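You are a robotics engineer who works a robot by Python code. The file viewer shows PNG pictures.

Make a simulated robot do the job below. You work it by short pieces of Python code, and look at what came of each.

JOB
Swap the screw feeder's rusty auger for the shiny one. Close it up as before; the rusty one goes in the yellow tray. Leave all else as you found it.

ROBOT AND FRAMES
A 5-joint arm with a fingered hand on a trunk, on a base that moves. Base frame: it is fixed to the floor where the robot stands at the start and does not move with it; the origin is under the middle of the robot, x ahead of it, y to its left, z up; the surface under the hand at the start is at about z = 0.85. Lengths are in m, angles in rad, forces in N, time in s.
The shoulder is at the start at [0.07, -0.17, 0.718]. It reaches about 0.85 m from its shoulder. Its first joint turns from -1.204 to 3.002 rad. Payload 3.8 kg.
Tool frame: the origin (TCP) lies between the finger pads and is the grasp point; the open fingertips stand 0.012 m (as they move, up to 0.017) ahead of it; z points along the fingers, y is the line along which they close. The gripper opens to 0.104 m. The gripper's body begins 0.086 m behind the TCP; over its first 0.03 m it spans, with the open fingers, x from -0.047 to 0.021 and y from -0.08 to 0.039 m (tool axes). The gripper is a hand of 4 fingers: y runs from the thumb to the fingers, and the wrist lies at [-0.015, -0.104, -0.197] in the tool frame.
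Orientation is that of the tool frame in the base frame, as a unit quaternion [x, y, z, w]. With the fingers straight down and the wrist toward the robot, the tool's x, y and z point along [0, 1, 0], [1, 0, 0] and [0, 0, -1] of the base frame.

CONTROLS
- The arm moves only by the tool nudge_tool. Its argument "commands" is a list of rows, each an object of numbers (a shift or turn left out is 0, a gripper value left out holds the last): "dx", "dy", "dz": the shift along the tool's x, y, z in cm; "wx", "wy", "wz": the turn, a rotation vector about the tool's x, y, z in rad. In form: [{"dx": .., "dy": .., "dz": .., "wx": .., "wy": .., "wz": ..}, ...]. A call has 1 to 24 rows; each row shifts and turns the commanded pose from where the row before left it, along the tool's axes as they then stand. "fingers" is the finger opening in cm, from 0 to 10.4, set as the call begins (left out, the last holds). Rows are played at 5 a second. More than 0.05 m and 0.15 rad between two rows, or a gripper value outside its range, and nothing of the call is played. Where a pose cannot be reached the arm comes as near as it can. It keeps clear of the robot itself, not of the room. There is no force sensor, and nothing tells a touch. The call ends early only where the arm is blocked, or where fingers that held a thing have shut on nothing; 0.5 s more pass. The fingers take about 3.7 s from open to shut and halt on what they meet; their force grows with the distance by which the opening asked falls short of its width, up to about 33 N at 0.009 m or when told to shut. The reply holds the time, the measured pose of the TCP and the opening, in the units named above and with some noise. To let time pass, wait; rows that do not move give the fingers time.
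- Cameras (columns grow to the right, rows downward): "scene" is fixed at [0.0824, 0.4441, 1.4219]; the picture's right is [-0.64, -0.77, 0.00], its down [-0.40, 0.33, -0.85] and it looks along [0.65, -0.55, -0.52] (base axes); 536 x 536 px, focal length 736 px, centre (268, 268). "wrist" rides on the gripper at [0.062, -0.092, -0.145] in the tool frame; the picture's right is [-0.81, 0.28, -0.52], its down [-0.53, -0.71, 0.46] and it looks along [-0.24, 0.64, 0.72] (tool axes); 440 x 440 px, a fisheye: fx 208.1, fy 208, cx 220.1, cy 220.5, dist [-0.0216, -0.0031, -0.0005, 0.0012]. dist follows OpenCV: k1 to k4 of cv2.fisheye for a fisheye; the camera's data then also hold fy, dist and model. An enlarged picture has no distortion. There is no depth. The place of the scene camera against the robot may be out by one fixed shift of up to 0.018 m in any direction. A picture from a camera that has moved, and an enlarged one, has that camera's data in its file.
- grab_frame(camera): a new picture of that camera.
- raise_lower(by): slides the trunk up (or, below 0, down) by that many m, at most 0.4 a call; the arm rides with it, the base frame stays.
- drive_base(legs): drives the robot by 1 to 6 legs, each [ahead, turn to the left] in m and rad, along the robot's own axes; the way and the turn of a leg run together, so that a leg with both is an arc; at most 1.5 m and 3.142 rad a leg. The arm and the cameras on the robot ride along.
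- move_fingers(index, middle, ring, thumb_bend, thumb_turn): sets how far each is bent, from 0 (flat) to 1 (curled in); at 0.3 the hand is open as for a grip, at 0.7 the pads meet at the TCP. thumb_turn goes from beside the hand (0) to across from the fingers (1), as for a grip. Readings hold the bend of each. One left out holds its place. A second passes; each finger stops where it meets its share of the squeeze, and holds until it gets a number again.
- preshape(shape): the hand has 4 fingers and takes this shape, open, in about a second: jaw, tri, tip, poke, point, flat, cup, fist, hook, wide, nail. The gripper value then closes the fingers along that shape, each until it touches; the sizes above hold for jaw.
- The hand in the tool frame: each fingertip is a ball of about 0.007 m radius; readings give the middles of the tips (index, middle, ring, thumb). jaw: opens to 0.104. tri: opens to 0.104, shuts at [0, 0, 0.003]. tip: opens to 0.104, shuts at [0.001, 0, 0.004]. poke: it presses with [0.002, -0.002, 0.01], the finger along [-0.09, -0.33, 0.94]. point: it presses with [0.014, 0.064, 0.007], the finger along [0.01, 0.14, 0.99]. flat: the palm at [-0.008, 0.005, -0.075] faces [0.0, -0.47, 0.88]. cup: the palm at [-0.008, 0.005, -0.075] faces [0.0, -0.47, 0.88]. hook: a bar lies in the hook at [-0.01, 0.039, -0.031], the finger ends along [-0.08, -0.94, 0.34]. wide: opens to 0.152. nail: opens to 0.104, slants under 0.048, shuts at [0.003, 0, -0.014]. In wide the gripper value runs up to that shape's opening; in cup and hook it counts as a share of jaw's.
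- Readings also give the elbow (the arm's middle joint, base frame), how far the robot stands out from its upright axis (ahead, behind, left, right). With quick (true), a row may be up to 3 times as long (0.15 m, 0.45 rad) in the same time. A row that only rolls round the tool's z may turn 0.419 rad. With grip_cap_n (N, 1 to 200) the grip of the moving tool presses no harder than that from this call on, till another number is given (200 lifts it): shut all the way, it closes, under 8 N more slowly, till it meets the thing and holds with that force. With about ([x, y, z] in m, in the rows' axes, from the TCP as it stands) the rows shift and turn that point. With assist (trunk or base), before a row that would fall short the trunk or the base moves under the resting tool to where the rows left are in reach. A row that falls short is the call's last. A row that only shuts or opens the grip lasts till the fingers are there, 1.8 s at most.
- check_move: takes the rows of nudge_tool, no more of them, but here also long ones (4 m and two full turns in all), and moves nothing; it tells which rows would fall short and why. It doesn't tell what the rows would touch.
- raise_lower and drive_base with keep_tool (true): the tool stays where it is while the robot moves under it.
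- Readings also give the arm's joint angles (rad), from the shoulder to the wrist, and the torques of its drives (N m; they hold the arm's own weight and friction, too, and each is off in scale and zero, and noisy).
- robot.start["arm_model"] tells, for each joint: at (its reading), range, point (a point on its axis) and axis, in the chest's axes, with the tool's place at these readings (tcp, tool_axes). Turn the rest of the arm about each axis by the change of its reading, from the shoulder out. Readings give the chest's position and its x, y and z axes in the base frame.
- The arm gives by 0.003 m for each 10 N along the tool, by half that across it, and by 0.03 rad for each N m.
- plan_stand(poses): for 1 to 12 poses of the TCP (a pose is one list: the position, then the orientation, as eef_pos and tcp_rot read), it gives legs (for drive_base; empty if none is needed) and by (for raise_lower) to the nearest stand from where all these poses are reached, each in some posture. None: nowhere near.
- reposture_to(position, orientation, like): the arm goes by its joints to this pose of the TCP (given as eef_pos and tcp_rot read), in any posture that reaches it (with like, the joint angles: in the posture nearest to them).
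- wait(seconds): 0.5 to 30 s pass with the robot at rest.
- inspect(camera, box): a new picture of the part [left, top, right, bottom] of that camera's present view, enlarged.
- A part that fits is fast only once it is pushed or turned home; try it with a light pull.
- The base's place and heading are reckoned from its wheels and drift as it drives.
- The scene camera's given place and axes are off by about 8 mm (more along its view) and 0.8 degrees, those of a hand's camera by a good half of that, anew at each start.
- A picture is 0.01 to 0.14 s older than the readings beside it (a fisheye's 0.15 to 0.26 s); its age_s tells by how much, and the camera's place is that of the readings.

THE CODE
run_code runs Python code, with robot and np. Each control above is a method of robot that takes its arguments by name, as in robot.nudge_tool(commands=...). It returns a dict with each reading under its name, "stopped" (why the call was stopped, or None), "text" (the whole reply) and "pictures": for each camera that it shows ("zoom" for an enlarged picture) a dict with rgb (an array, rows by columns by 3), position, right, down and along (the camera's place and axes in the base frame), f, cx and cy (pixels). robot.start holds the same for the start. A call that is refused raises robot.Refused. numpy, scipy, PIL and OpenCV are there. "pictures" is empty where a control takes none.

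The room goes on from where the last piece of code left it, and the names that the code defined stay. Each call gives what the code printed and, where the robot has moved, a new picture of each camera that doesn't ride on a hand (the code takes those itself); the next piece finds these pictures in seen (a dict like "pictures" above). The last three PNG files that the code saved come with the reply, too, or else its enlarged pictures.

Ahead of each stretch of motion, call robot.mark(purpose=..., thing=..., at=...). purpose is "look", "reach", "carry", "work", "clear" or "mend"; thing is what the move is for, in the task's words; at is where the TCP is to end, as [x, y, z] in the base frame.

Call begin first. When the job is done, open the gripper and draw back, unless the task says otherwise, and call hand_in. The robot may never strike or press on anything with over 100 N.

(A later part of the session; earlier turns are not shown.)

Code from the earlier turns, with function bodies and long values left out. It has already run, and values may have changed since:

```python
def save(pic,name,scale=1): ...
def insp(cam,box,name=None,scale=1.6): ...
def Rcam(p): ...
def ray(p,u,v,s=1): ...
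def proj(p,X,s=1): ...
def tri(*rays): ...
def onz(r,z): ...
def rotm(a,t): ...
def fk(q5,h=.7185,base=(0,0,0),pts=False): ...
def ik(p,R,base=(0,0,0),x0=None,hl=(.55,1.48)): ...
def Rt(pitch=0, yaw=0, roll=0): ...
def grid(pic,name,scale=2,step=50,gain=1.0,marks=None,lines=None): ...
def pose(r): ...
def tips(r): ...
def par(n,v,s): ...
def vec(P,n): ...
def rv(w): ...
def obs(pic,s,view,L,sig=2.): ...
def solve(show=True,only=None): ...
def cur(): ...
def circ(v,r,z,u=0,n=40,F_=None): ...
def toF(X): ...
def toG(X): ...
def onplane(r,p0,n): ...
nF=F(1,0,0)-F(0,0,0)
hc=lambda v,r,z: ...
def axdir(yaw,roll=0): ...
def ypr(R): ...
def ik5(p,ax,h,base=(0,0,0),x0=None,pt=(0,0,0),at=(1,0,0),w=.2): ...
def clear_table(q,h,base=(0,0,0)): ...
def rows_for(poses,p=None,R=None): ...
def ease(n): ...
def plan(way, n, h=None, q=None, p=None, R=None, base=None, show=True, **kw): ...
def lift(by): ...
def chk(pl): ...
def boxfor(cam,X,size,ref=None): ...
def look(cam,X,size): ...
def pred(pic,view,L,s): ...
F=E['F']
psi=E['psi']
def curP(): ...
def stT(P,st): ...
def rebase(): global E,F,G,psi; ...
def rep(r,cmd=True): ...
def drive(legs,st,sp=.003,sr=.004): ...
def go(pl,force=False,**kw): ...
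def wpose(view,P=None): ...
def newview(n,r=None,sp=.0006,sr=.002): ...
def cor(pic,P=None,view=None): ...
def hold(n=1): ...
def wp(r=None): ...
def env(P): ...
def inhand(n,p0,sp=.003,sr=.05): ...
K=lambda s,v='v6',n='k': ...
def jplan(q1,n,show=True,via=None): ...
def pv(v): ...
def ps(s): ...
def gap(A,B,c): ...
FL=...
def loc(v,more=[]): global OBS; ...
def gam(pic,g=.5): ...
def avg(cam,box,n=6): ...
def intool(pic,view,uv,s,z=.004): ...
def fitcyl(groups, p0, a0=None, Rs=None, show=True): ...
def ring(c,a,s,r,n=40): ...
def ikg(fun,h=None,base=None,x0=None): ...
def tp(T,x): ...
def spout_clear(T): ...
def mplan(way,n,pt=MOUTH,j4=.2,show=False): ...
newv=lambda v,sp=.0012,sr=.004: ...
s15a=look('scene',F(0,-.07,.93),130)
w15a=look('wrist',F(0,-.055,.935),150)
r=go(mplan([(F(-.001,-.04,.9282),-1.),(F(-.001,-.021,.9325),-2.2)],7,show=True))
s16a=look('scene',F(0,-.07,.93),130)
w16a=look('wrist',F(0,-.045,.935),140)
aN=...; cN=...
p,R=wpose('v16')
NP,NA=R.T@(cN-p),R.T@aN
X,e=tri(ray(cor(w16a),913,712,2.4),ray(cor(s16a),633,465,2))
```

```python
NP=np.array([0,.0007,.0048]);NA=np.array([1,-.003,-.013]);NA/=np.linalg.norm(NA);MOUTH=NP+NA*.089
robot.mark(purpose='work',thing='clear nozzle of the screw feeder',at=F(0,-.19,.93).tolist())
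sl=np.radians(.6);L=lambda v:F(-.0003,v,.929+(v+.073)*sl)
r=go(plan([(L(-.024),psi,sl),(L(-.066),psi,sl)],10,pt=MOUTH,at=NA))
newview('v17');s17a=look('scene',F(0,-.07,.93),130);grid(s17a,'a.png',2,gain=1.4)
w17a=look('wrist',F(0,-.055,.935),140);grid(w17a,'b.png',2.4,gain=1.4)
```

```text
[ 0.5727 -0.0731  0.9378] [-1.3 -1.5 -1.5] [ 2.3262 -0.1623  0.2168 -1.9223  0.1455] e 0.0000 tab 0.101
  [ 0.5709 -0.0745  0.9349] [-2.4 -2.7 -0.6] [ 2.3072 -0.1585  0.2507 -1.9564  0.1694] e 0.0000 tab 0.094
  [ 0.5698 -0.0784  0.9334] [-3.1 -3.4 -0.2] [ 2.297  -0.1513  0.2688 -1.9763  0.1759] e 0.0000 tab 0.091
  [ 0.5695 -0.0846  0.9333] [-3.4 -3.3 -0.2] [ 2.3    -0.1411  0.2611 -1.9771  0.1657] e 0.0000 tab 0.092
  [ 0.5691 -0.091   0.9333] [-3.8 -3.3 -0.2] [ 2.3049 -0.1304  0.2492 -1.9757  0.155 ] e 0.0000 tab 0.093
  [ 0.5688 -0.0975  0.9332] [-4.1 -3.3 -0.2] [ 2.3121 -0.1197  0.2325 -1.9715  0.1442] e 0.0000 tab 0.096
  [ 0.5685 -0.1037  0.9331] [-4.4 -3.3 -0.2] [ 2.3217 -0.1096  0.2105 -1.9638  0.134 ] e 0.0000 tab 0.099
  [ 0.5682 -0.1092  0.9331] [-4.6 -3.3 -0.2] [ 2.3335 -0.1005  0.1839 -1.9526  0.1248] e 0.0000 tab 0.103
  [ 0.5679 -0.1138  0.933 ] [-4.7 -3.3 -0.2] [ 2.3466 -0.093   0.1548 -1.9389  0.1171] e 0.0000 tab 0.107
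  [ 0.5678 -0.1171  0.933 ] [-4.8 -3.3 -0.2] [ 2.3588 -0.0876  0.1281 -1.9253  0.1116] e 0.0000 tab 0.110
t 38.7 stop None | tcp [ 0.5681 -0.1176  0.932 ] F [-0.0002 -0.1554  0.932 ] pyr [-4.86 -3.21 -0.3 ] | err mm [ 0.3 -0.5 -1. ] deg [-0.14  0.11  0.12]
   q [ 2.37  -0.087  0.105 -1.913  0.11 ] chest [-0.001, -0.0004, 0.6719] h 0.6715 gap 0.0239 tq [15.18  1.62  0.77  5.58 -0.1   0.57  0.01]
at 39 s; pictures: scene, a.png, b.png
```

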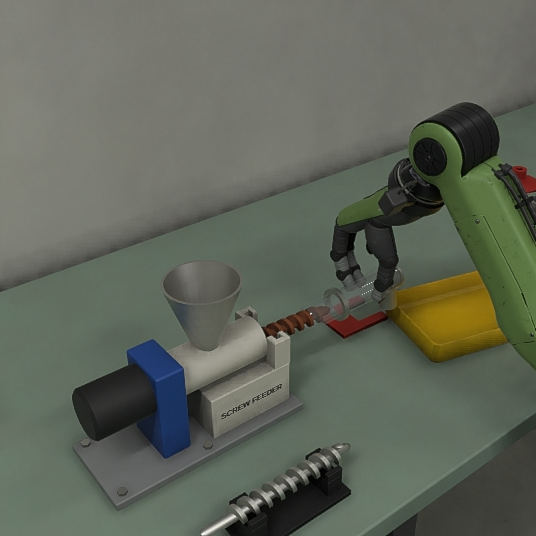

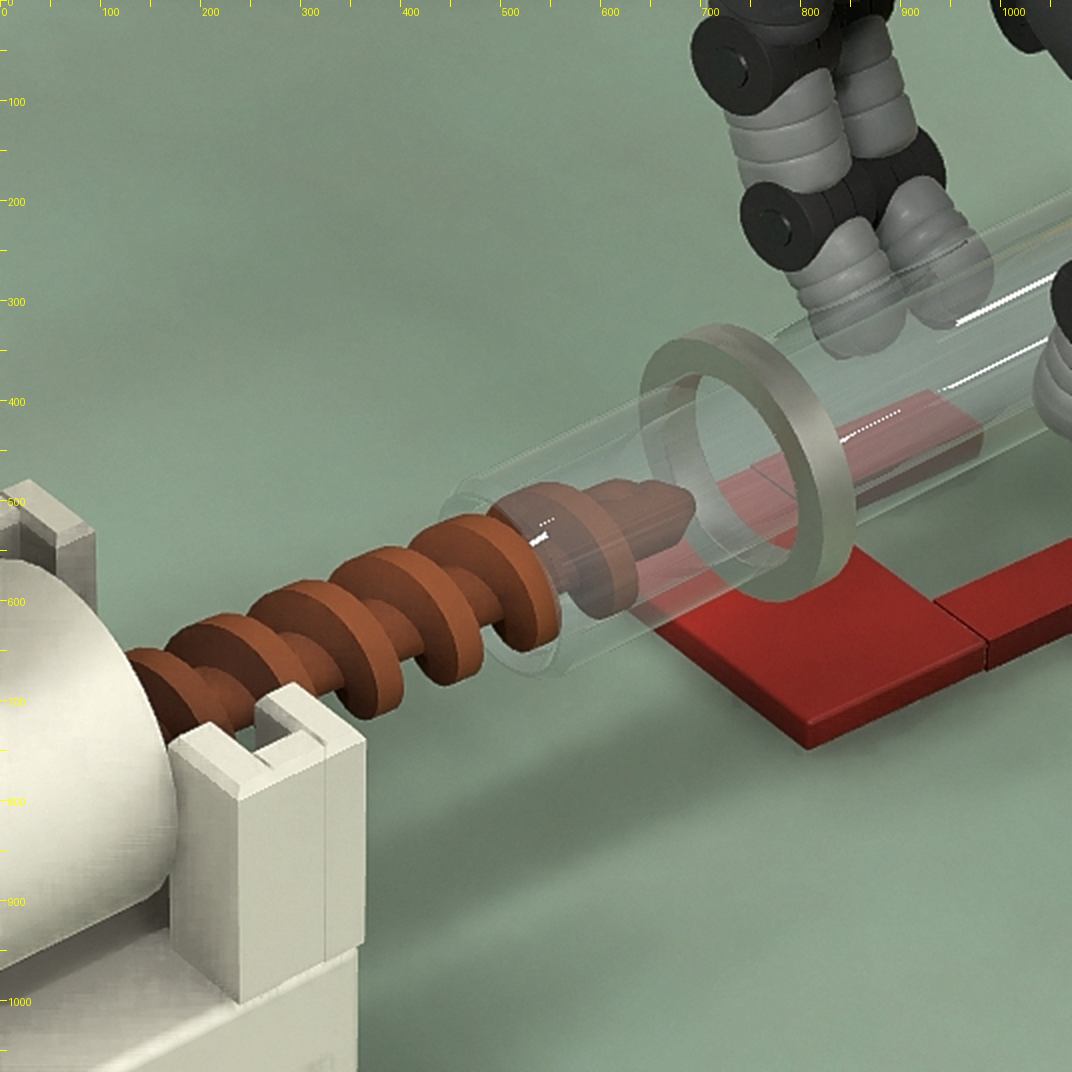

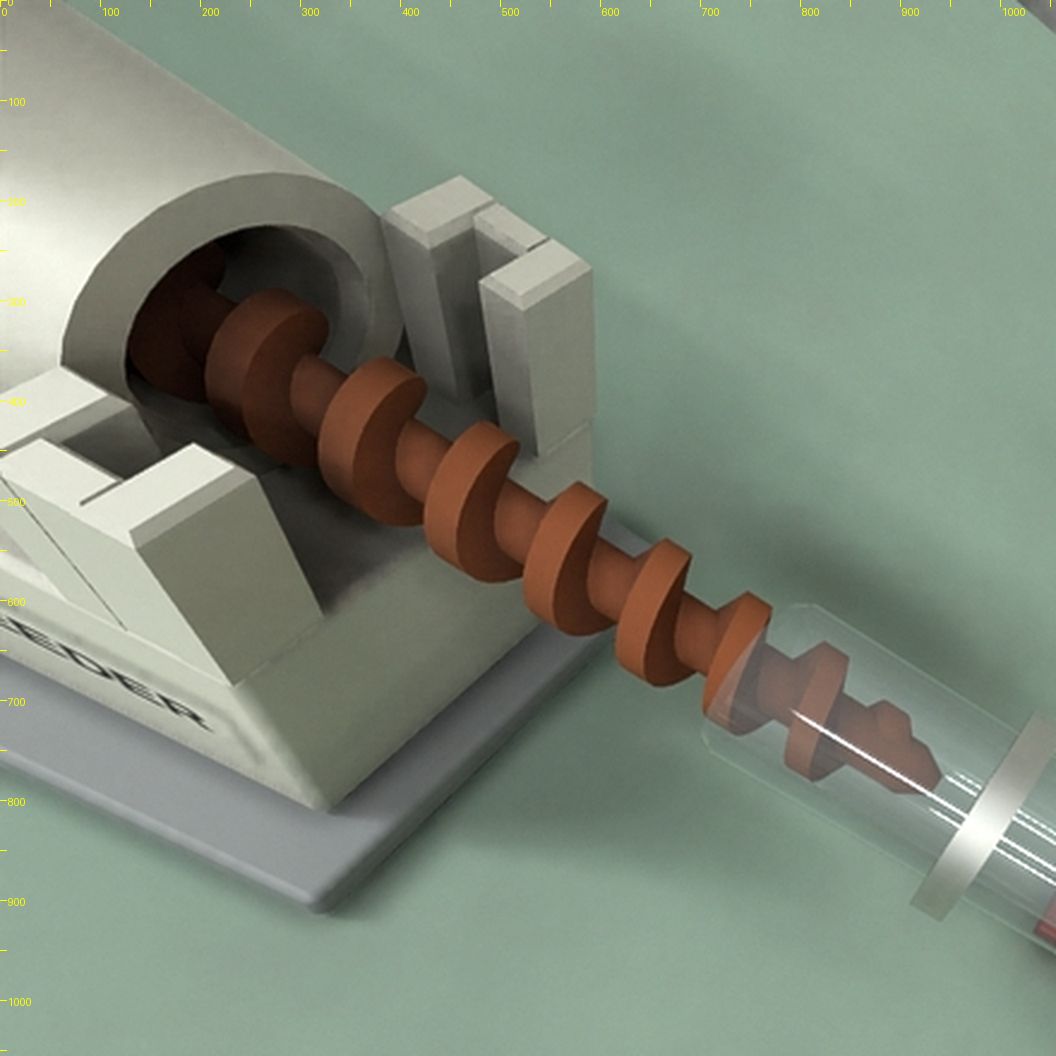

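```python
r=go(mplan([(F(-.0005,-.078,.9275),-.6),(F(-.0005,-.081,.9235),-2.8)],4,show=True))
r=lift(-.011)
newview('v18');s18a=look('scene',F(0,-.07,.93),130);grid(s18a,'a.png',2,gain=1.4)
w18a=look('wrist',F(0,-.09,.915),100);grid(w18a,'b.png',2.4,gain=1.4)
```

```text
[ 0.5683 -0.1208  0.9328] [-4.8 -2.9 -0.3] [ 2.3477 -0.0813  0.15   -1.9362  0.0976] spout 0.016
  [ 0.5692 -0.1263  0.9326] [-4.8 -2.2 -0.5] [ 2.3315 -0.0722  0.182  -1.9517  0.0774] spout 0.013
  [ 0.5718 -0.1303  0.9322] [-4.3 -0.4 -1.5] [ 2.3208 -0.067   0.2    -1.9499  0.0365] spout 0.013
  [ 0.5748 -0.1319  0.9318] [-3.7  1.6 -2.8] [ 2.3181 -0.0668  0.2    -1.9359 -0.0062] spout 0.014
t 40.1 stop None | tcp [ 0.5742 -0.1316  0.9325] F [ 0.0066 -0.1691  0.9325] pyr [-4.01  1.66 -2.62] | err mm [-0.6  0.3  0.7] deg [ 0.17  0.3  -0.  ]
   q [ 2.29  -0.066  0.26  -1.97  -0.003] chest [-0.0008, 0.0, 0.673] h 0.6715 gap 0.0241 tq [15.51  0.56  1.15  5.6  -0.08  0.54 -0.01]
t 41.0 stop None | tcp [ 0.5751 -0.1321  0.9204] F [ 0.0076 -0.1695  0.9204] pyr [-4.01  1.66 -2.62] | err mm [ 0.3 -0.2 -0.4] deg [ 0.17  0.3  -0.  ]
   q [ 2.29  -0.065  0.257 -1.969 -0.003] chest [-0.0003, -0.0, 0.662] h 0.6605 gap 0.0241 tq [15.61 -0.27  0.85  5.62 -0.05  0.46  0.04]
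at 41 s; pictures: scene, a.png, b.png
```

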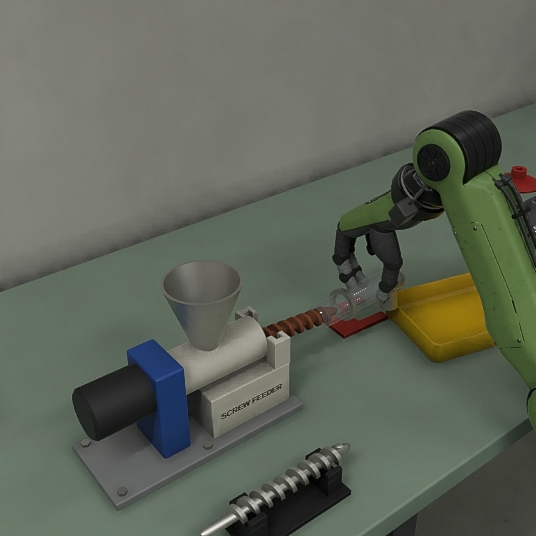

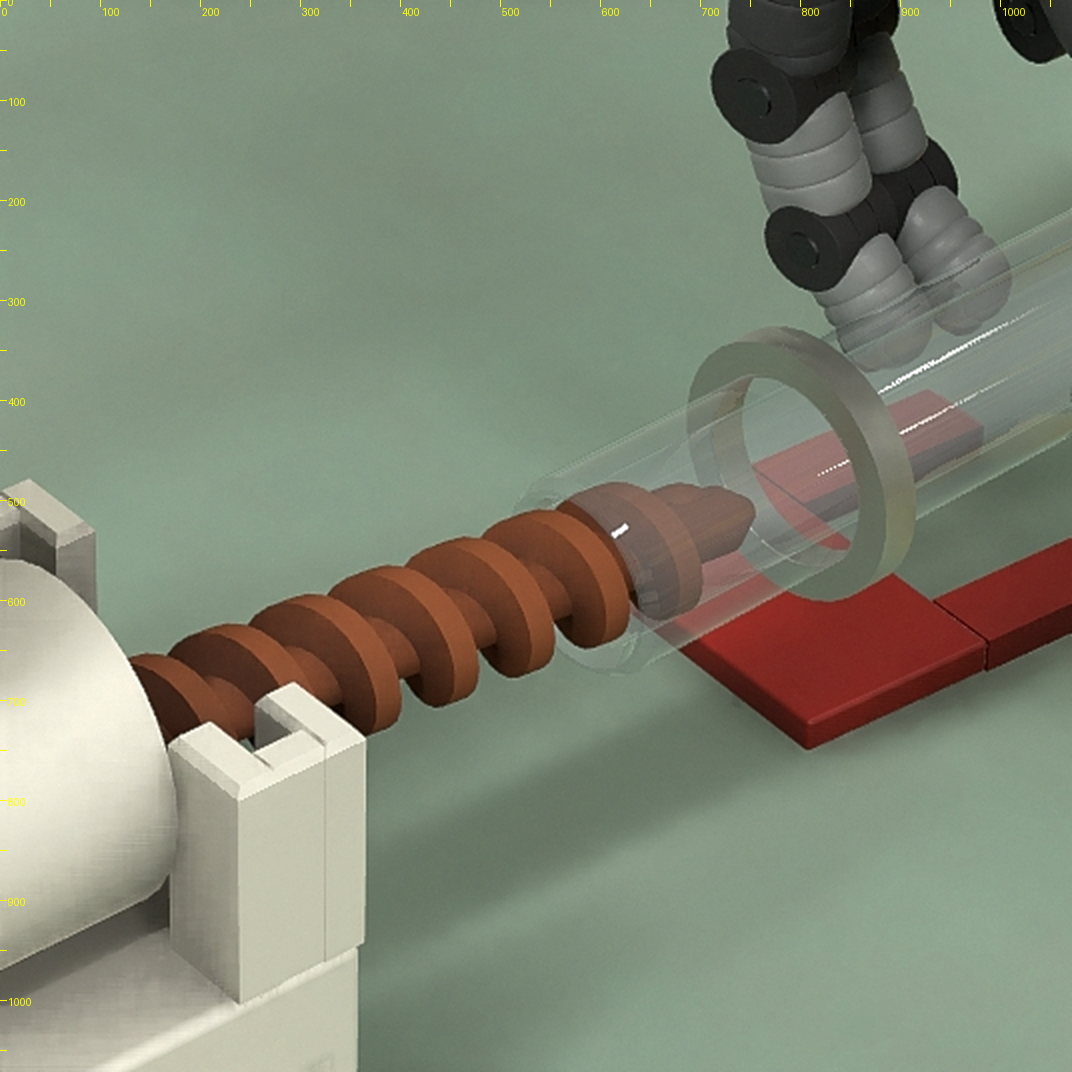

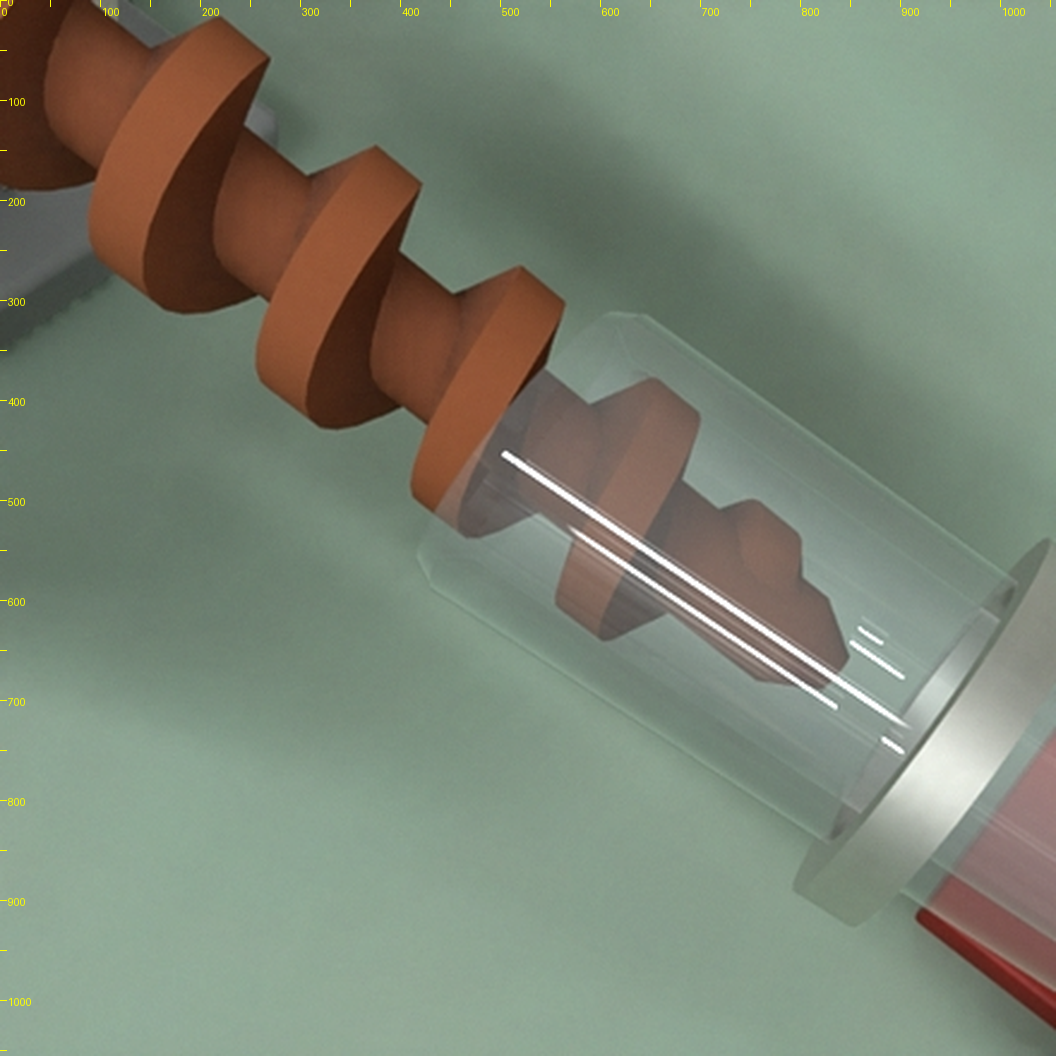

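```python
newv('v18')
w18b=avg('wrist',boxfor('wrist',F(0,-.005,.93),75));grid(gam(w18b,.65),'a.png',2.4)
pred(w18b,'v18',FL,2.4)
s18b=avg('scene',boxfor('scene',F(0,-.095,.915),60));grid(s18b,'b.png',2,gain=1.6)
w18c=avg('wrist',boxfor('wrist',F(0,-.097,.912),55));grid(w18c,'c.png',2.4,gain=1.6)
```

```text
[('F(-pw,pb,pz)', 276, 813), ('F(-pw,-pb,pz)', 427, 916), ('F(pw,pb,pz)', 724, 729), ('F(pw,-pb,pz)', 808, 801), ('F(pi,-pb,pz)', 754, 817), ('F(-pi,-pb,pz)', 531, 884), ('F(-pi,pb,pz)', 401, 790), ('F(-pw,pb,bz)', 401, 972), ('F(-pw,-pb,bz)', 513, 1045)]
at 41 s; pictures: a.png, b.png, c.png
```

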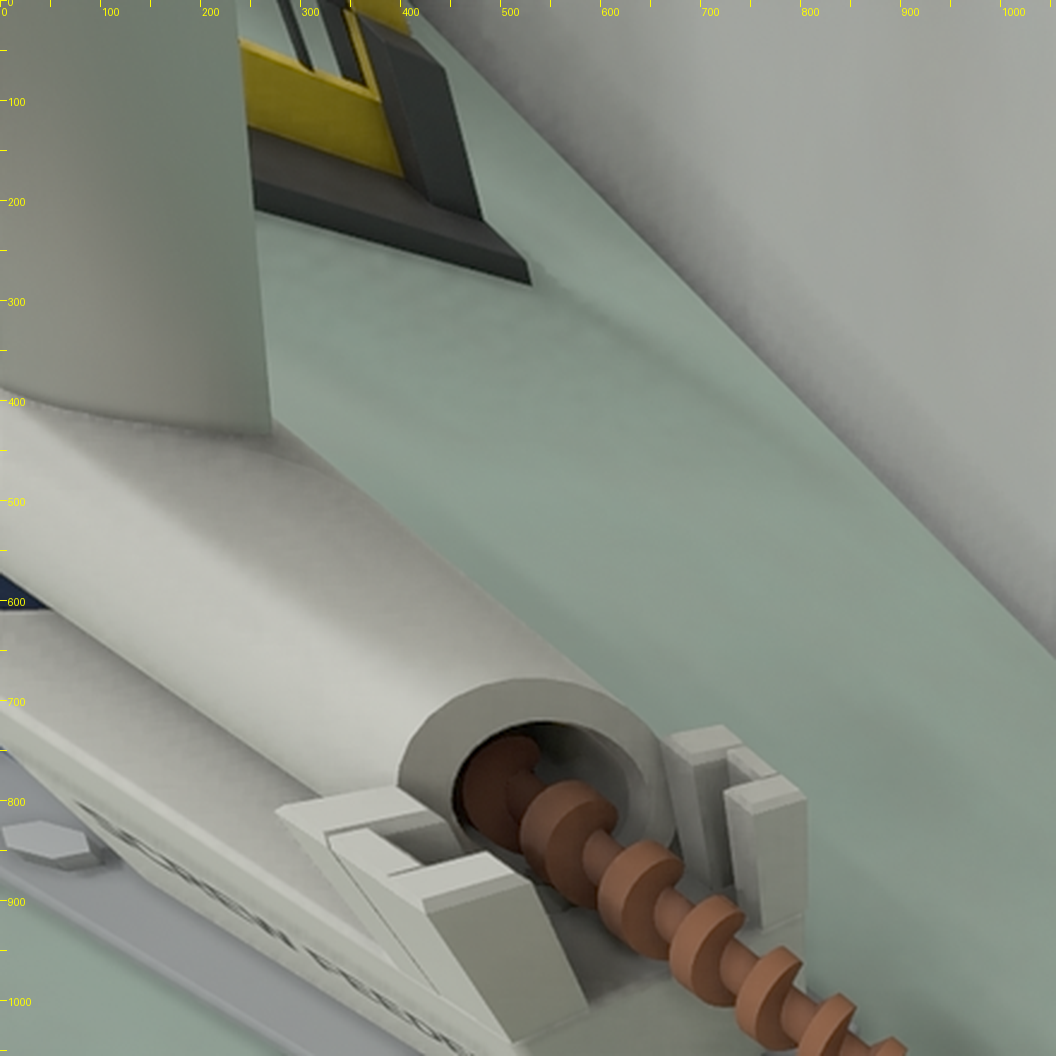

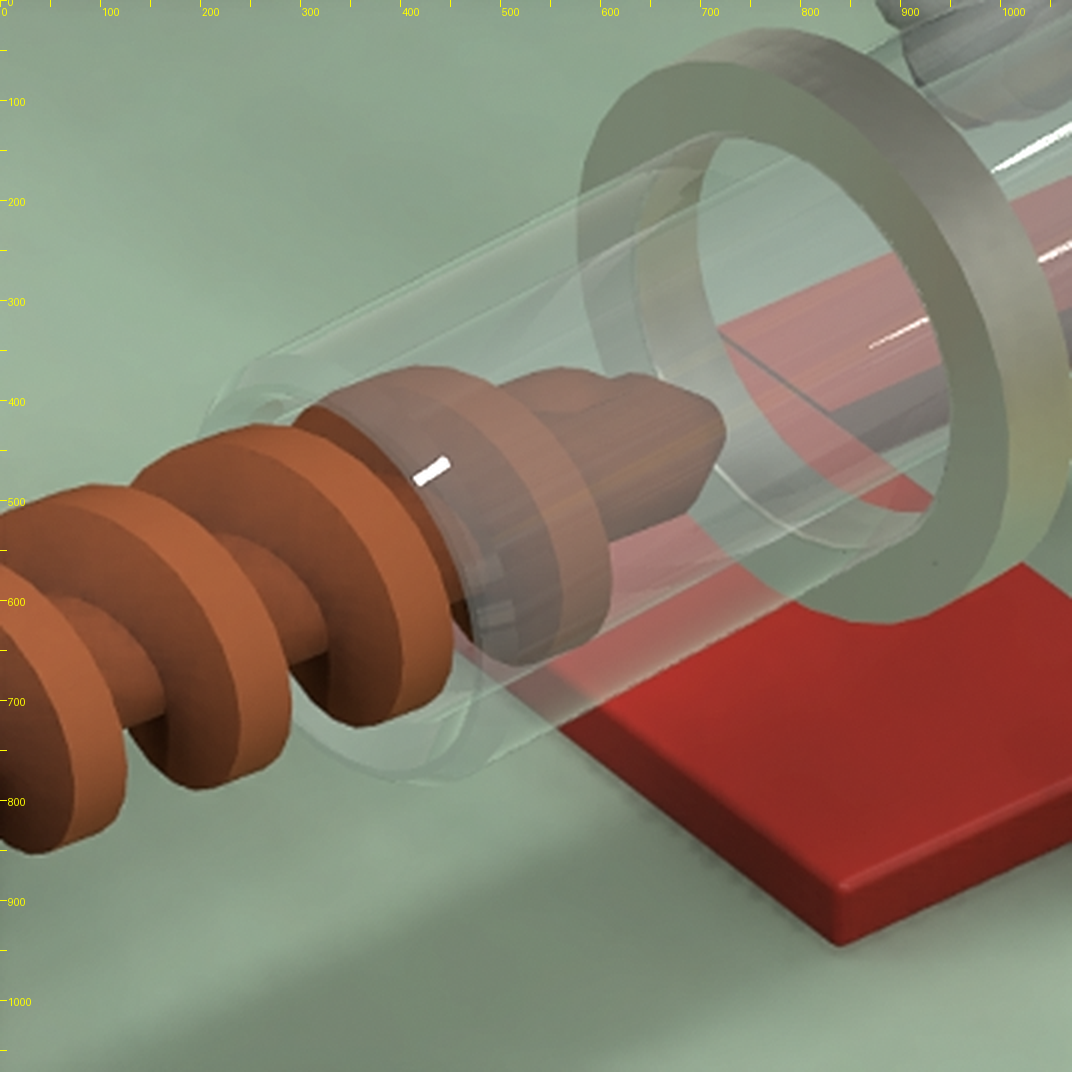

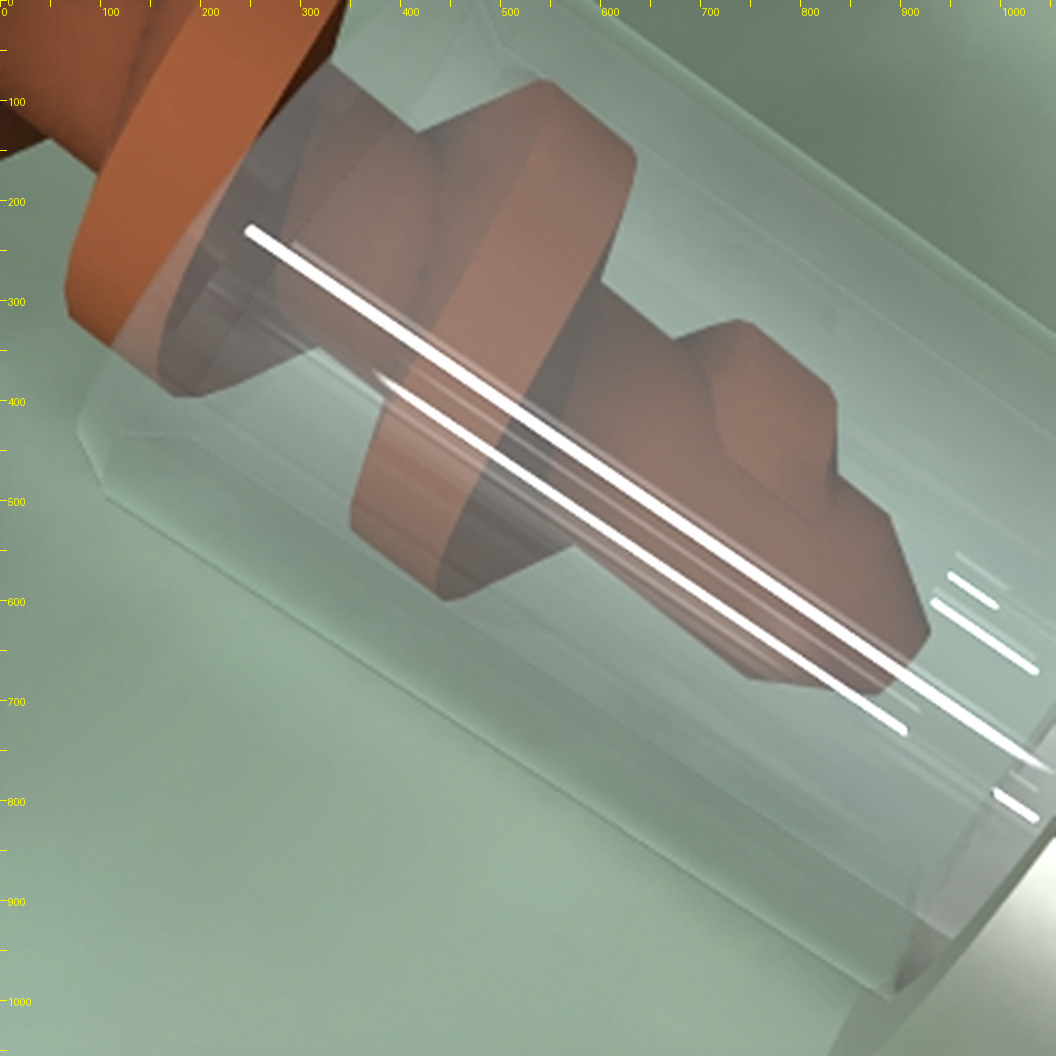

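```python
obs(w18b,2.4,'v18',[('F(-pw,pb,pz)',275,811),('F(-pw,-pb,pz)',426,915),('F(pw,pb,pz)',722,726),('F(pw,-pb,pz)',807,799),('F(pi,-pb,pz)',752,814),('F(-pi,-pb,pz)',531,881),('F(-pw,-pb,bz)',512,1042),('F(-pi,-pb,bz)',589,1007)],2.)
obs(s18a,2,'v18',[('TIP("v18",0)',884,323),('TIP("v18",1)',966,287)],5)
loc('v18')
cN,aN=fitcyl([(w18a,'v18',2.4,'t',[(645,314),(1010,580),(432,588),(825,838),(900,893),(1050,990)]),(s18a,'v18',2,'t',[(838,315),(1070,210),(915,512),(1070,432)]),(s18b,'v18',2,'t',[(250,360),(650,166),(490,763),(860,563)])],F(0,-.17,.915),Rs={'t':.015})
p,R=wpose('v18');print('in tool',R.T@(cN-p),R.T@aN,'mouth',toF(cN+aN*.089))
cA,aA=fitcyl([(w18a,'v18',2.4,'c',[(100,8),(145,45),(245,127),(305,175),(400,252),(452,293),(548,368),(588,402),(683,479),(718,508),(65,147),(97,172),(235,280),(268,305),(395,397),(425,421),(540,513),(668,614),(755,680)]),(s18b,'v18',2,'c',[(125,730),(160,718),(290,668),(325,655),(612,543),(690,512),(625,372)]),(s18a,'v18',2,'c',[(405,678),(482,648),(558,618),(330,706)])],F(0,-.09,.915),Rs={'c':.005})
print('auger at lip',toF(cA+aA*.105))
X,e=tri(ray(cor(w18c),903,662,2.4),ray(cor(s18b),710,432,2));print('nose',toF(X),e)
```

```text
b2x=-0.0009±0.0000; b2y=0.0005±0.0002; b2t=0.0004±0.0004
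  res v13 TIP("v13",1) [-10.9203   1.3926]
  res v13 TIP("v13",3) [-15.4858  -0.7585]
rms 0.6821466307567355
true tcp F [ 0.0069 -0.1702  0.9206] [-4.0789  1.5608 -2.6353] cmd F [ 0.0073 -0.1694  0.9208] [-3.7177  1.6434 -2.8   ]
centre F [ 0.0053 -0.17    0.9193] yaw,roll deg [-0.73 -0.32] R [0.0148] res mm [ 0.1 -0.1  0.  -0.4  0.1  0.1  1.5 -0.4 -0.7 -0.2  0.3 -0.4  0.3  0.4 -0.1]
in tool [ 0.0004 -0.0015  0.0014] [ 0.9984  0.0371 -0.0431] mouth [ 0.0014 -0.0811  0.9188]
centre F [ 0.0023 -0.09    0.918 ] yaw,roll deg [-1.24  7.13] R [0.005] res mm [ 0.   0.  -0.1 -0.1 -0.1 -0.   0.1  0.   0.  -0.  -0.   0.   0.1  0.1 -0.3 -0.2 -0.   0.1  0.1  0.1  0.2  0.1  0.2  0.  -0.1  0.1 -0.  -0.1 -0.2 -0.1  0. ]
auger at lip [-0.0013  0.0141  0.931 ]
nose [ 0.0032 -0.1122  0.9145] [0.0002, 0.0002]
at 41 s; pictures: none, as the robot has not moved
```

```python
robot.mark(purpose='mend',thing='rusty auger',at=F(0,-.115,.935).tolist())
r=go(mplan([(F(-.002,-.060,.9145),-2.6),(F(-.002,-.052,.9162),-2.6)],7,show=True));print(r['fingertips'])
newview('v19');s19a=look('scene',F(0,-.07,.93),130);grid(s19a,'a.png',2,gain=1.4)
w19a=look('wrist',F(0,-.055,.935),140);grid(w19a,'b.png',2.4,gain=1.4)
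```

```text
[ 0.5746 -0.129   0.9211] [-3.7  1.5 -2.8] [ 2.3188 -0.0715  0.2    -1.936   0.0007] spout 0.004
  [ 0.5742 -0.1249  0.9214] [-3.6  1.3 -2.7] [ 2.3199 -0.0784  0.2    -1.936   0.0106] spout 0.007
  [ 0.5738 -0.1199  0.9218] [-3.5  1.1 -2.7] [ 2.3212 -0.0866  0.2    -1.9359  0.0223] spout 0.011
  [ 0.5734 -0.1148  0.9222] [-3.4  0.9 -2.6] [ 2.3226 -0.0952  0.2    -1.9355  0.0345] spout 0.016
  [ 0.573  -0.1099  0.9228] [-3.2  0.7 -2.6] [ 2.324  -0.1033  0.2    -1.9343  0.0457] spout 0.021
  [ 0.5731 -0.1058  0.9236] [-2.9  0.6 -2.6] [ 2.3257 -0.1101  0.2    -1.931   0.0539] spout 0.025
  [ 0.5731 -0.1029  0.9242] [-2.7  0.5 -2.6] [ 2.3269 -0.1148  0.2    -1.9286  0.0595] spout 0.028
t 42.8 stop None | tcp [ 0.5735 -0.1025  0.923 ] F [ 0.0043 -0.14    0.923 ] pyr [-2.94  0.82 -2.57] | err mm [ 0.4  0.5 -1.2] deg [0.02 0.2  0.3 ]
   q [ 2.314 -0.113  0.225 -1.943  0.056] chest [0.0008, -0.0, 0.6599] h 0.6605 gap 0.0242 tq [14.77  0.61  1.18  5.84 -0.02  0.53  0.04]
[[0.0092, 0.0199, 0.0043], [-0.0082, 0.019, 0.0042], [-0.0256, -0.0042, -0.0659], [0.0011, -0.02, 0.0025]]
at 43 s; pictures: scene, a.png, b.png
```

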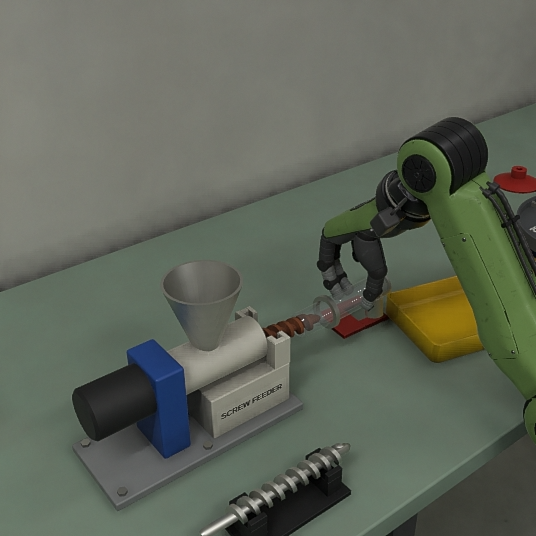

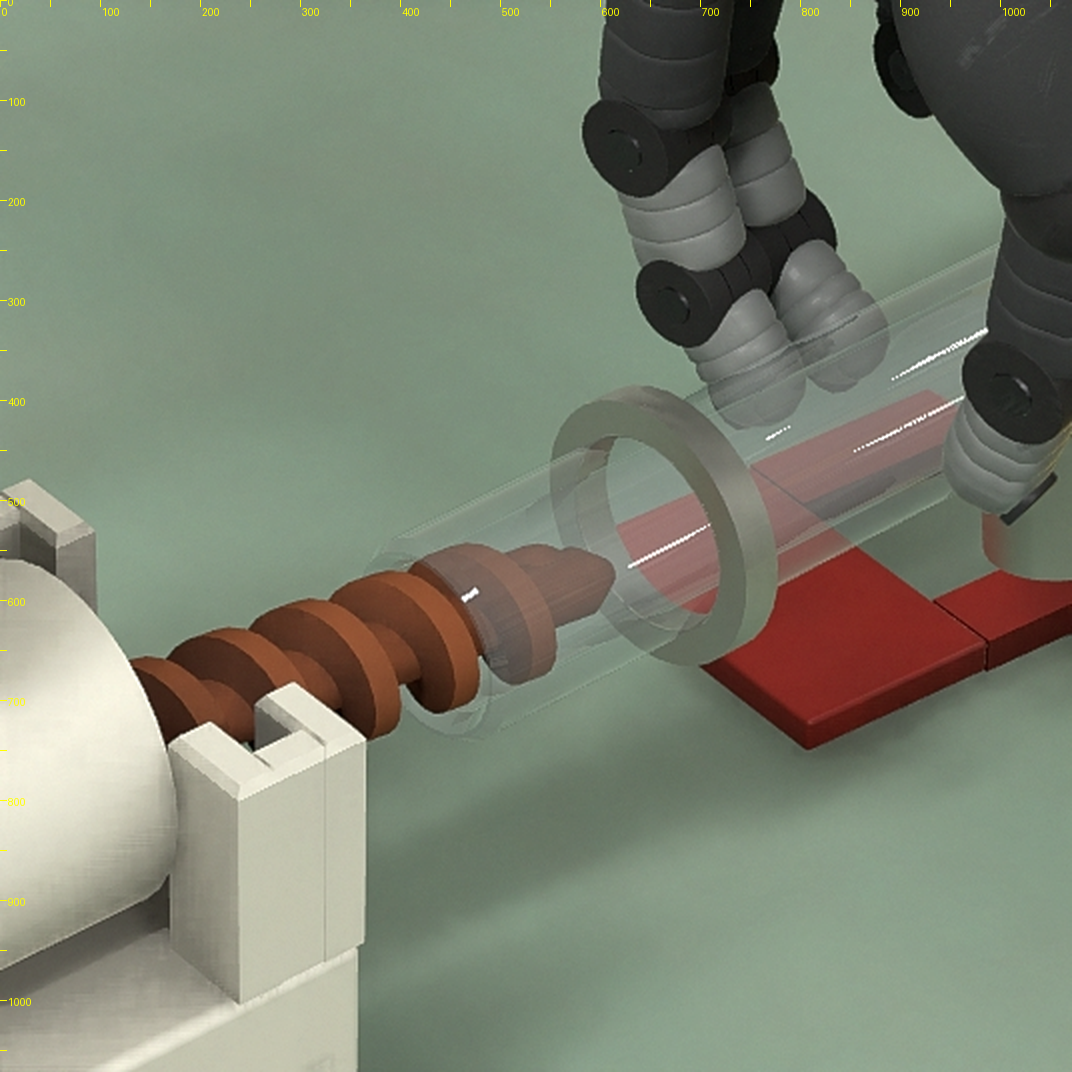

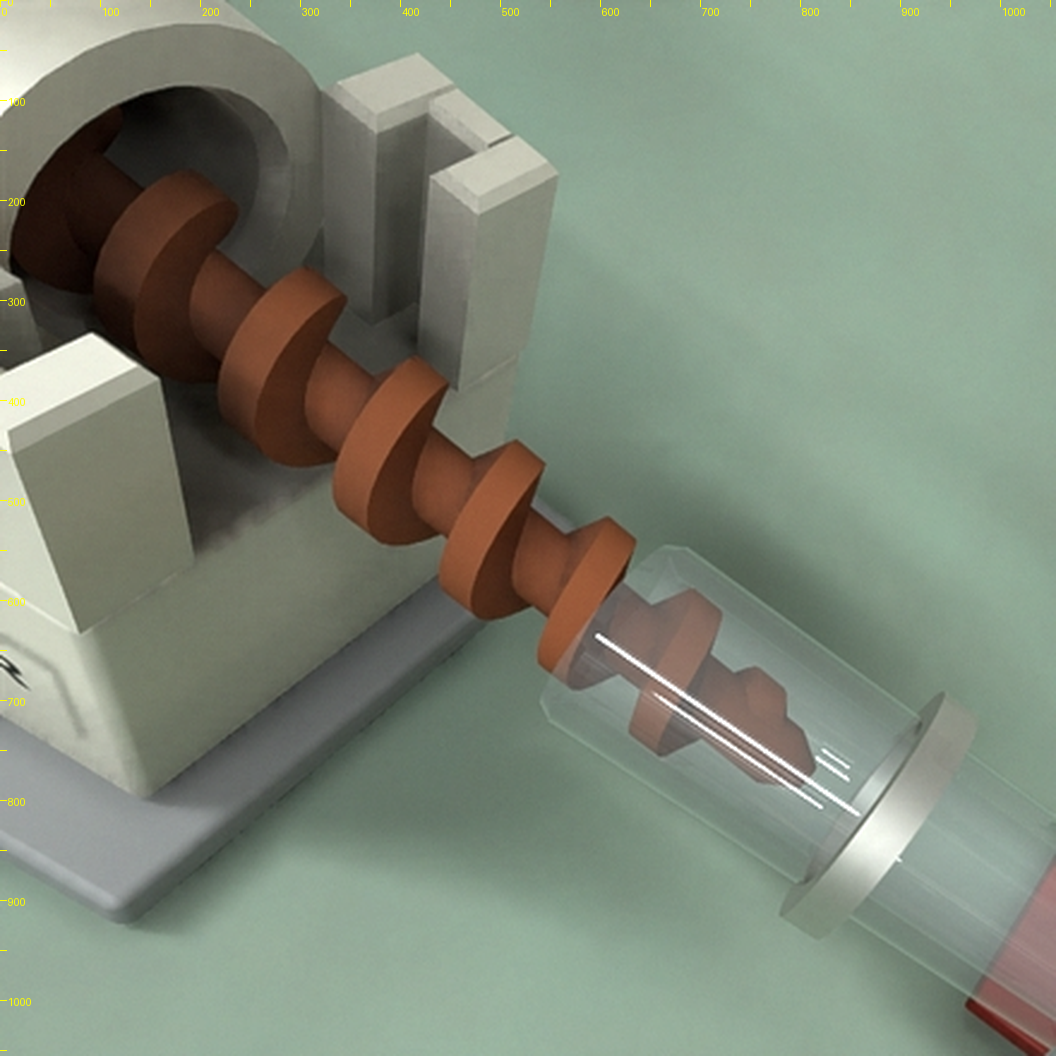

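```python
print('nose',toF(onplane(ray(cor(s19a),608,574,2),F(0,0,0),nF)))
r=go(mplan([(F(-.0015,-.048,.9235),-2.6),(F(-.001,-.035,.929),-2.6)],7,show=True));print(r['fingertips'])
newview('v20');s20a=look('scene',F(0,-.07,.93),130);grid(s20a,'a.png',2,gain=1.4)
w20a=look('wrist',F(0,-.04,.935),130);grid(w20a,'b.png',2.4,gain=1.4)
```

```text
nose [ 0.0002 -0.0831  0.9184]
  [ 0.5733 -0.1019  0.9262] [-2.3  0.5 -2.6] [ 2.33   -0.1164  0.2    -1.9236  0.0612] spout 0.029
  [ 0.5735 -0.1003  0.929 ] [-1.6  0.5 -2.6] [ 2.3343 -0.1187  0.2    -1.9163  0.0635] spout 0.032
  [ 0.5737 -0.0981  0.9319] [-0.9  0.5 -2.6] [ 2.3388 -0.1221  0.2    -1.9083  0.0671] spout 0.035
  [ 0.574  -0.0945  0.9334] [-0.4  0.4 -2.6] [ 2.3413 -0.128   0.2    -1.9026  0.0736] spout 0.039
  [ 0.5742 -0.091   0.9349] [ 0.1  0.4 -2.6] [ 2.3437 -0.1336  0.2    -1.897   0.0797] spout 0.042
  [ 0.5744 -0.0881  0.9362] [ 0.5  0.4 -2.6] [ 2.3457 -0.1384  0.2    -1.8921  0.0848] spout 0.046
  [ 0.5746 -0.086   0.937 ] [ 0.7  0.3 -2.6] [ 2.3471 -0.1416  0.2    -1.8886  0.0882] spout 0.048
t 44.6 stop None | tcp [ 0.5738 -0.086   0.9362] F [ 0.0037 -0.1236  0.9362] pyr [ 0.4   0.34 -2.67] | err mm [-0.8  0.  -0.8] deg [-0.08  0.33 -0.01]
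   q [ 2.354 -0.141  0.182 -1.883  0.087] chest [0.0008, -0.0, 0.6604] h 0.6605 gap 0.0242 tq [14.53  0.97  1.08  6.08 -0.05  0.75  0.07]
[[0.0092, 0.0198, 0.0039], [-0.0082, 0.019, 0.0042], [-0.0256, -0.0042, -0.0659], [0.0, -0.0203, 0.0029]]
at 45 s; pictures: scene, a.png, b.png
```

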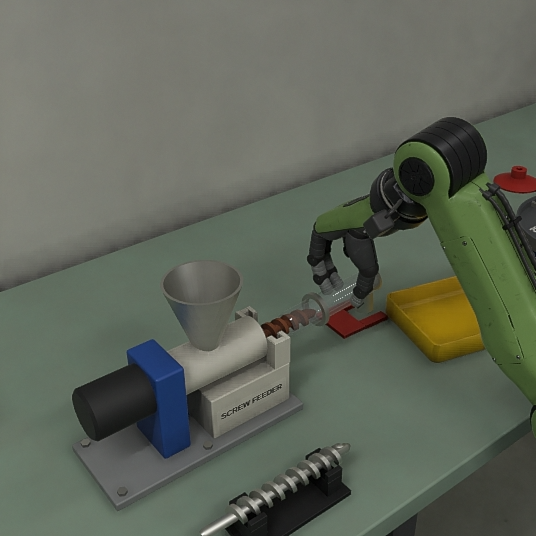

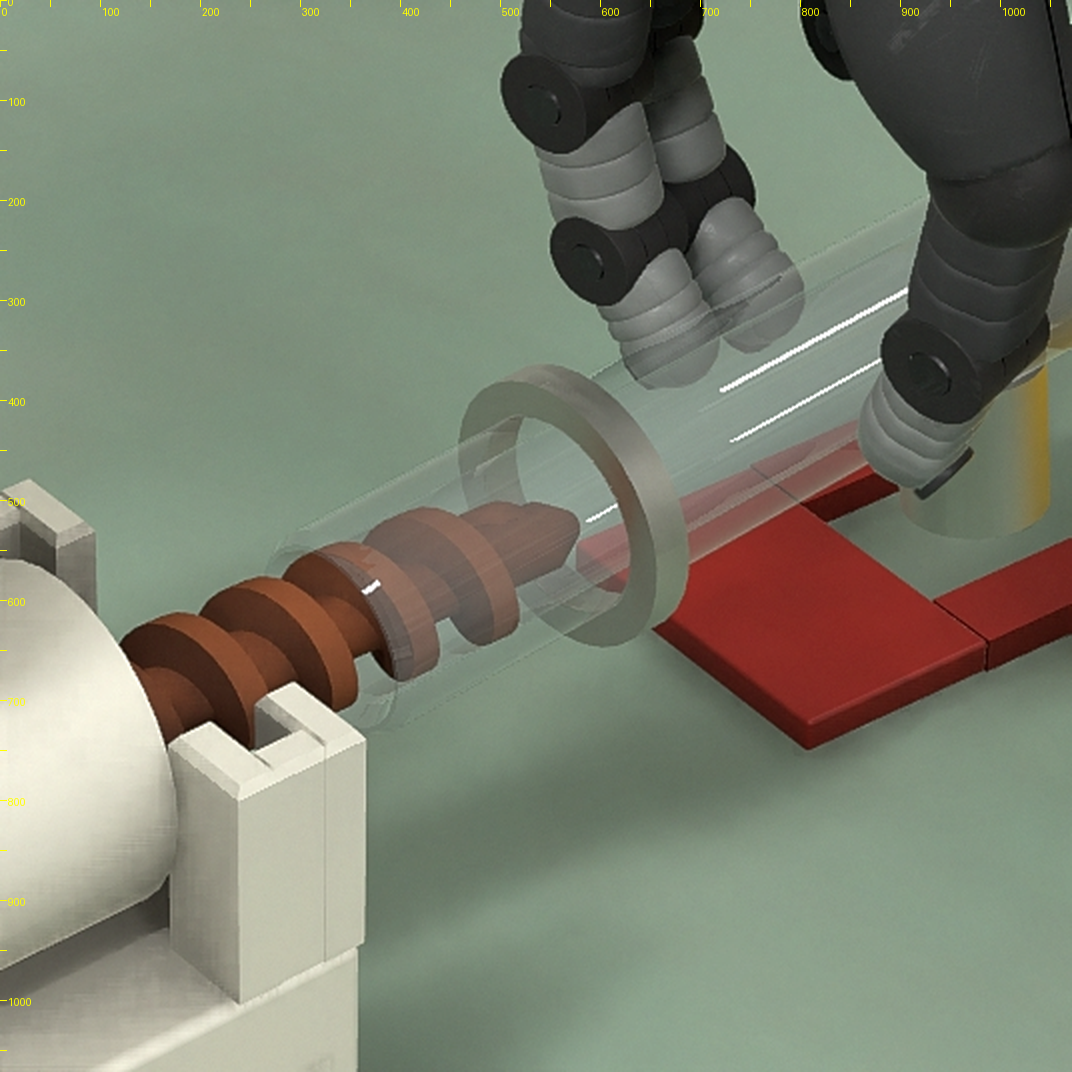

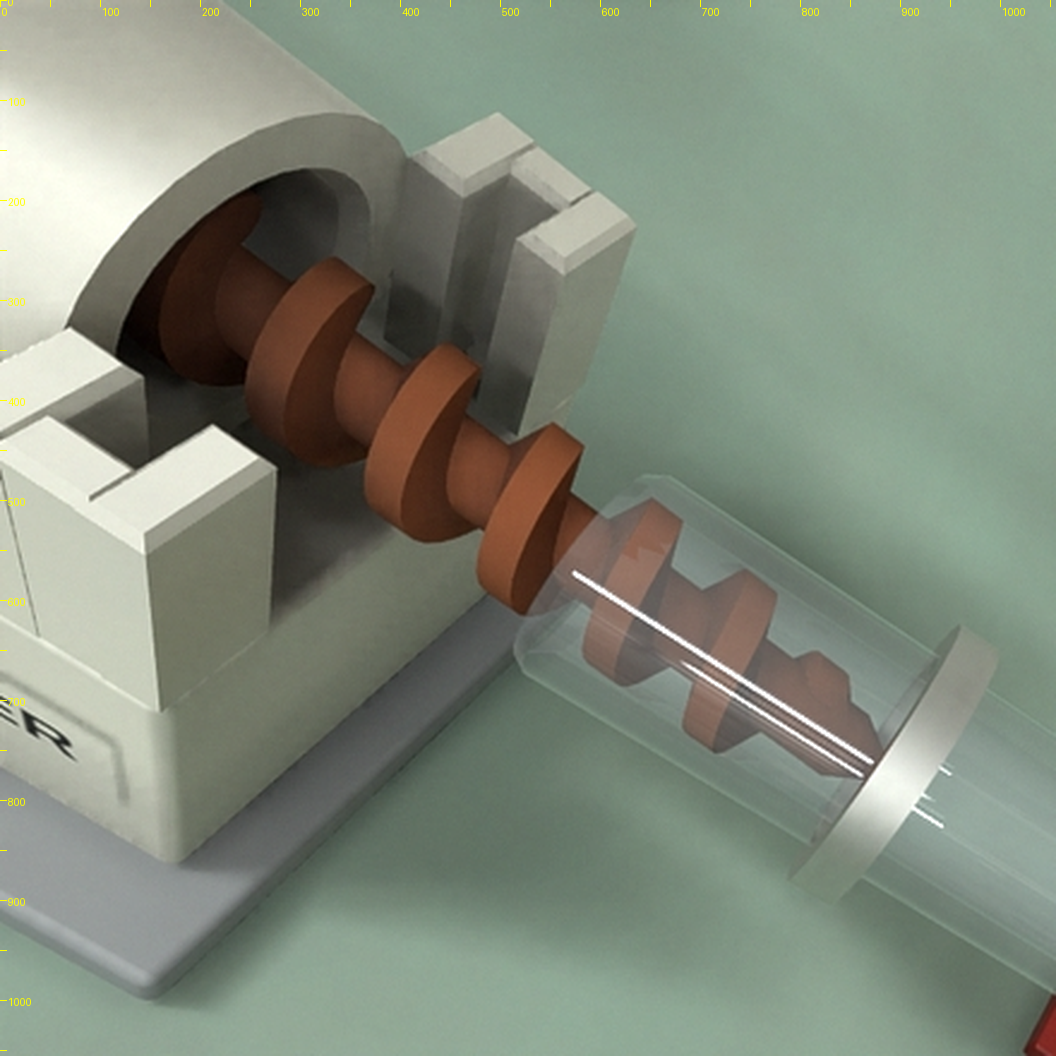

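```python
newv('v20')
obs(w20a,2.4,'v20',[('F(pw,pb,pz)',499,112),('F(pw,-pb,pz)',638,228),('F(pi,-pb,pz)',564,275),('F(-pi,-pb,pz)',278,470),('F(-pw,-pb,pz)',144,555),('F(-pw,-pb,bz)',160,711),('F(pi,pb,pz)',412,158),('F(-pi,-pb,bz)',270,624),('F(pi,-pb,bz)',517,437)],2.5)
obs(s20a,2,'v20',[('TIP("v20",0)',670,341),('TIP("v20",1)',757,305)],5)
loc('v20')
cA,aA=fitcyl([(w20a,'v20',2.4,'c',[(243,244),(292,279),(356,330),(402,362),(465,413),(508,445),(570,492),(605,517),(670,568),(703,593),(766,640),(792,660),(366,448),(447,507),(480,531),(555,590),(585,612),(655,666),(683,686),(755,731),(820,773)]),(s20a,'v20',2,'c',[(250,632),(330,598),(410,563),(358,652),(380,643),(440,615),(460,606),(518,583),(560,565),(537,503)])],F(0,-.055,.93),Rs={'c':.005})
print('auger at lip',toF(cA+aA*.069),'step',toF(cA+aA*.107))
print('nose',toF(onplane(ray(cor(s20a),572,525,2),F(0,0,0),nF)))
cN,aN=fitcyl([(w20a,'v20',2.4,'t',[(672,476),(935,650),(997,690),(1050,725),(525,672),(808,842),(865,876),(1050,986)]),(s20a,'v20',2,'t',[(300,530),(459,445),(595,372),(920,202),(400,725),(565,633),(688,567),(865,470)])],F(0,-.124,.933),Rs={'t':.015})
p,R=wpose('v20');print('in tool',R.T@(cN-p),R.T@aN,'mouth',toF(cN+aN*.089))
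s20b=avg('scene',boxfor('scene',F(0,-.04,.93),75));grid(cor(s20b),'a.png',2,gain=1.6,lines=[ring(cA,aA,s,.005) for s in(-.012,.02,.048)])
```

```text
b2x=-0.0009±0.0000; b2y=0.0005±0.0002; b2t=0.0004±0.0004
  res v13 TIP("v13",1) [-10.9228   1.3894]
  res v13 TIP("v13",3) [-15.4862  -0.7626]
rms 0.6889538000068491
true tcp F [ 0.004  -0.124   0.9361] [ 0.2527  0.3804 -2.6997] cmd F [ 0.0045 -0.1236  0.937 ] [ 0.7281  0.3361 -2.6   ]
centre F [-0.002  -0.055   0.9333] yaw,roll deg [-3.86  1.41] R [0.0049] res mm [ 0.   0.2  0.   0.3  0.   0.1  0.1  0.2  0.1  0.1  0.1  0.1  0.1  0.1  0.1  0.4  0.4  0.7  0.6 -0.1 -0.7 -1.4 -1.5 -1.4 -0.2 -0.2 -0.4 -0.4 -0.1 -0.1 -0.8
 -0. ]
auger at lip [-0.0012  0.014   0.935 ] step [-0.0008  0.052   0.936 ]
nose [ 0.0002 -0.0761  0.9299]
centre F [ 0.0058 -0.124   0.9306] yaw,roll deg [0.82 0.19] R [0.015] res mm [-0.2  0.1  0.3  0.3 -0.   0.1  0.1  0.  -0.3 -0.2  0.  -0.  -0.2 -0.3  0.   0.2 -0. ]
in tool [0.0002 0.0018 0.0055] [ 0.9987 -0.0075 -0.0504] mouth [-0.0005 -0.0352  0.9309]
at 45 s; pictures: a.png
```

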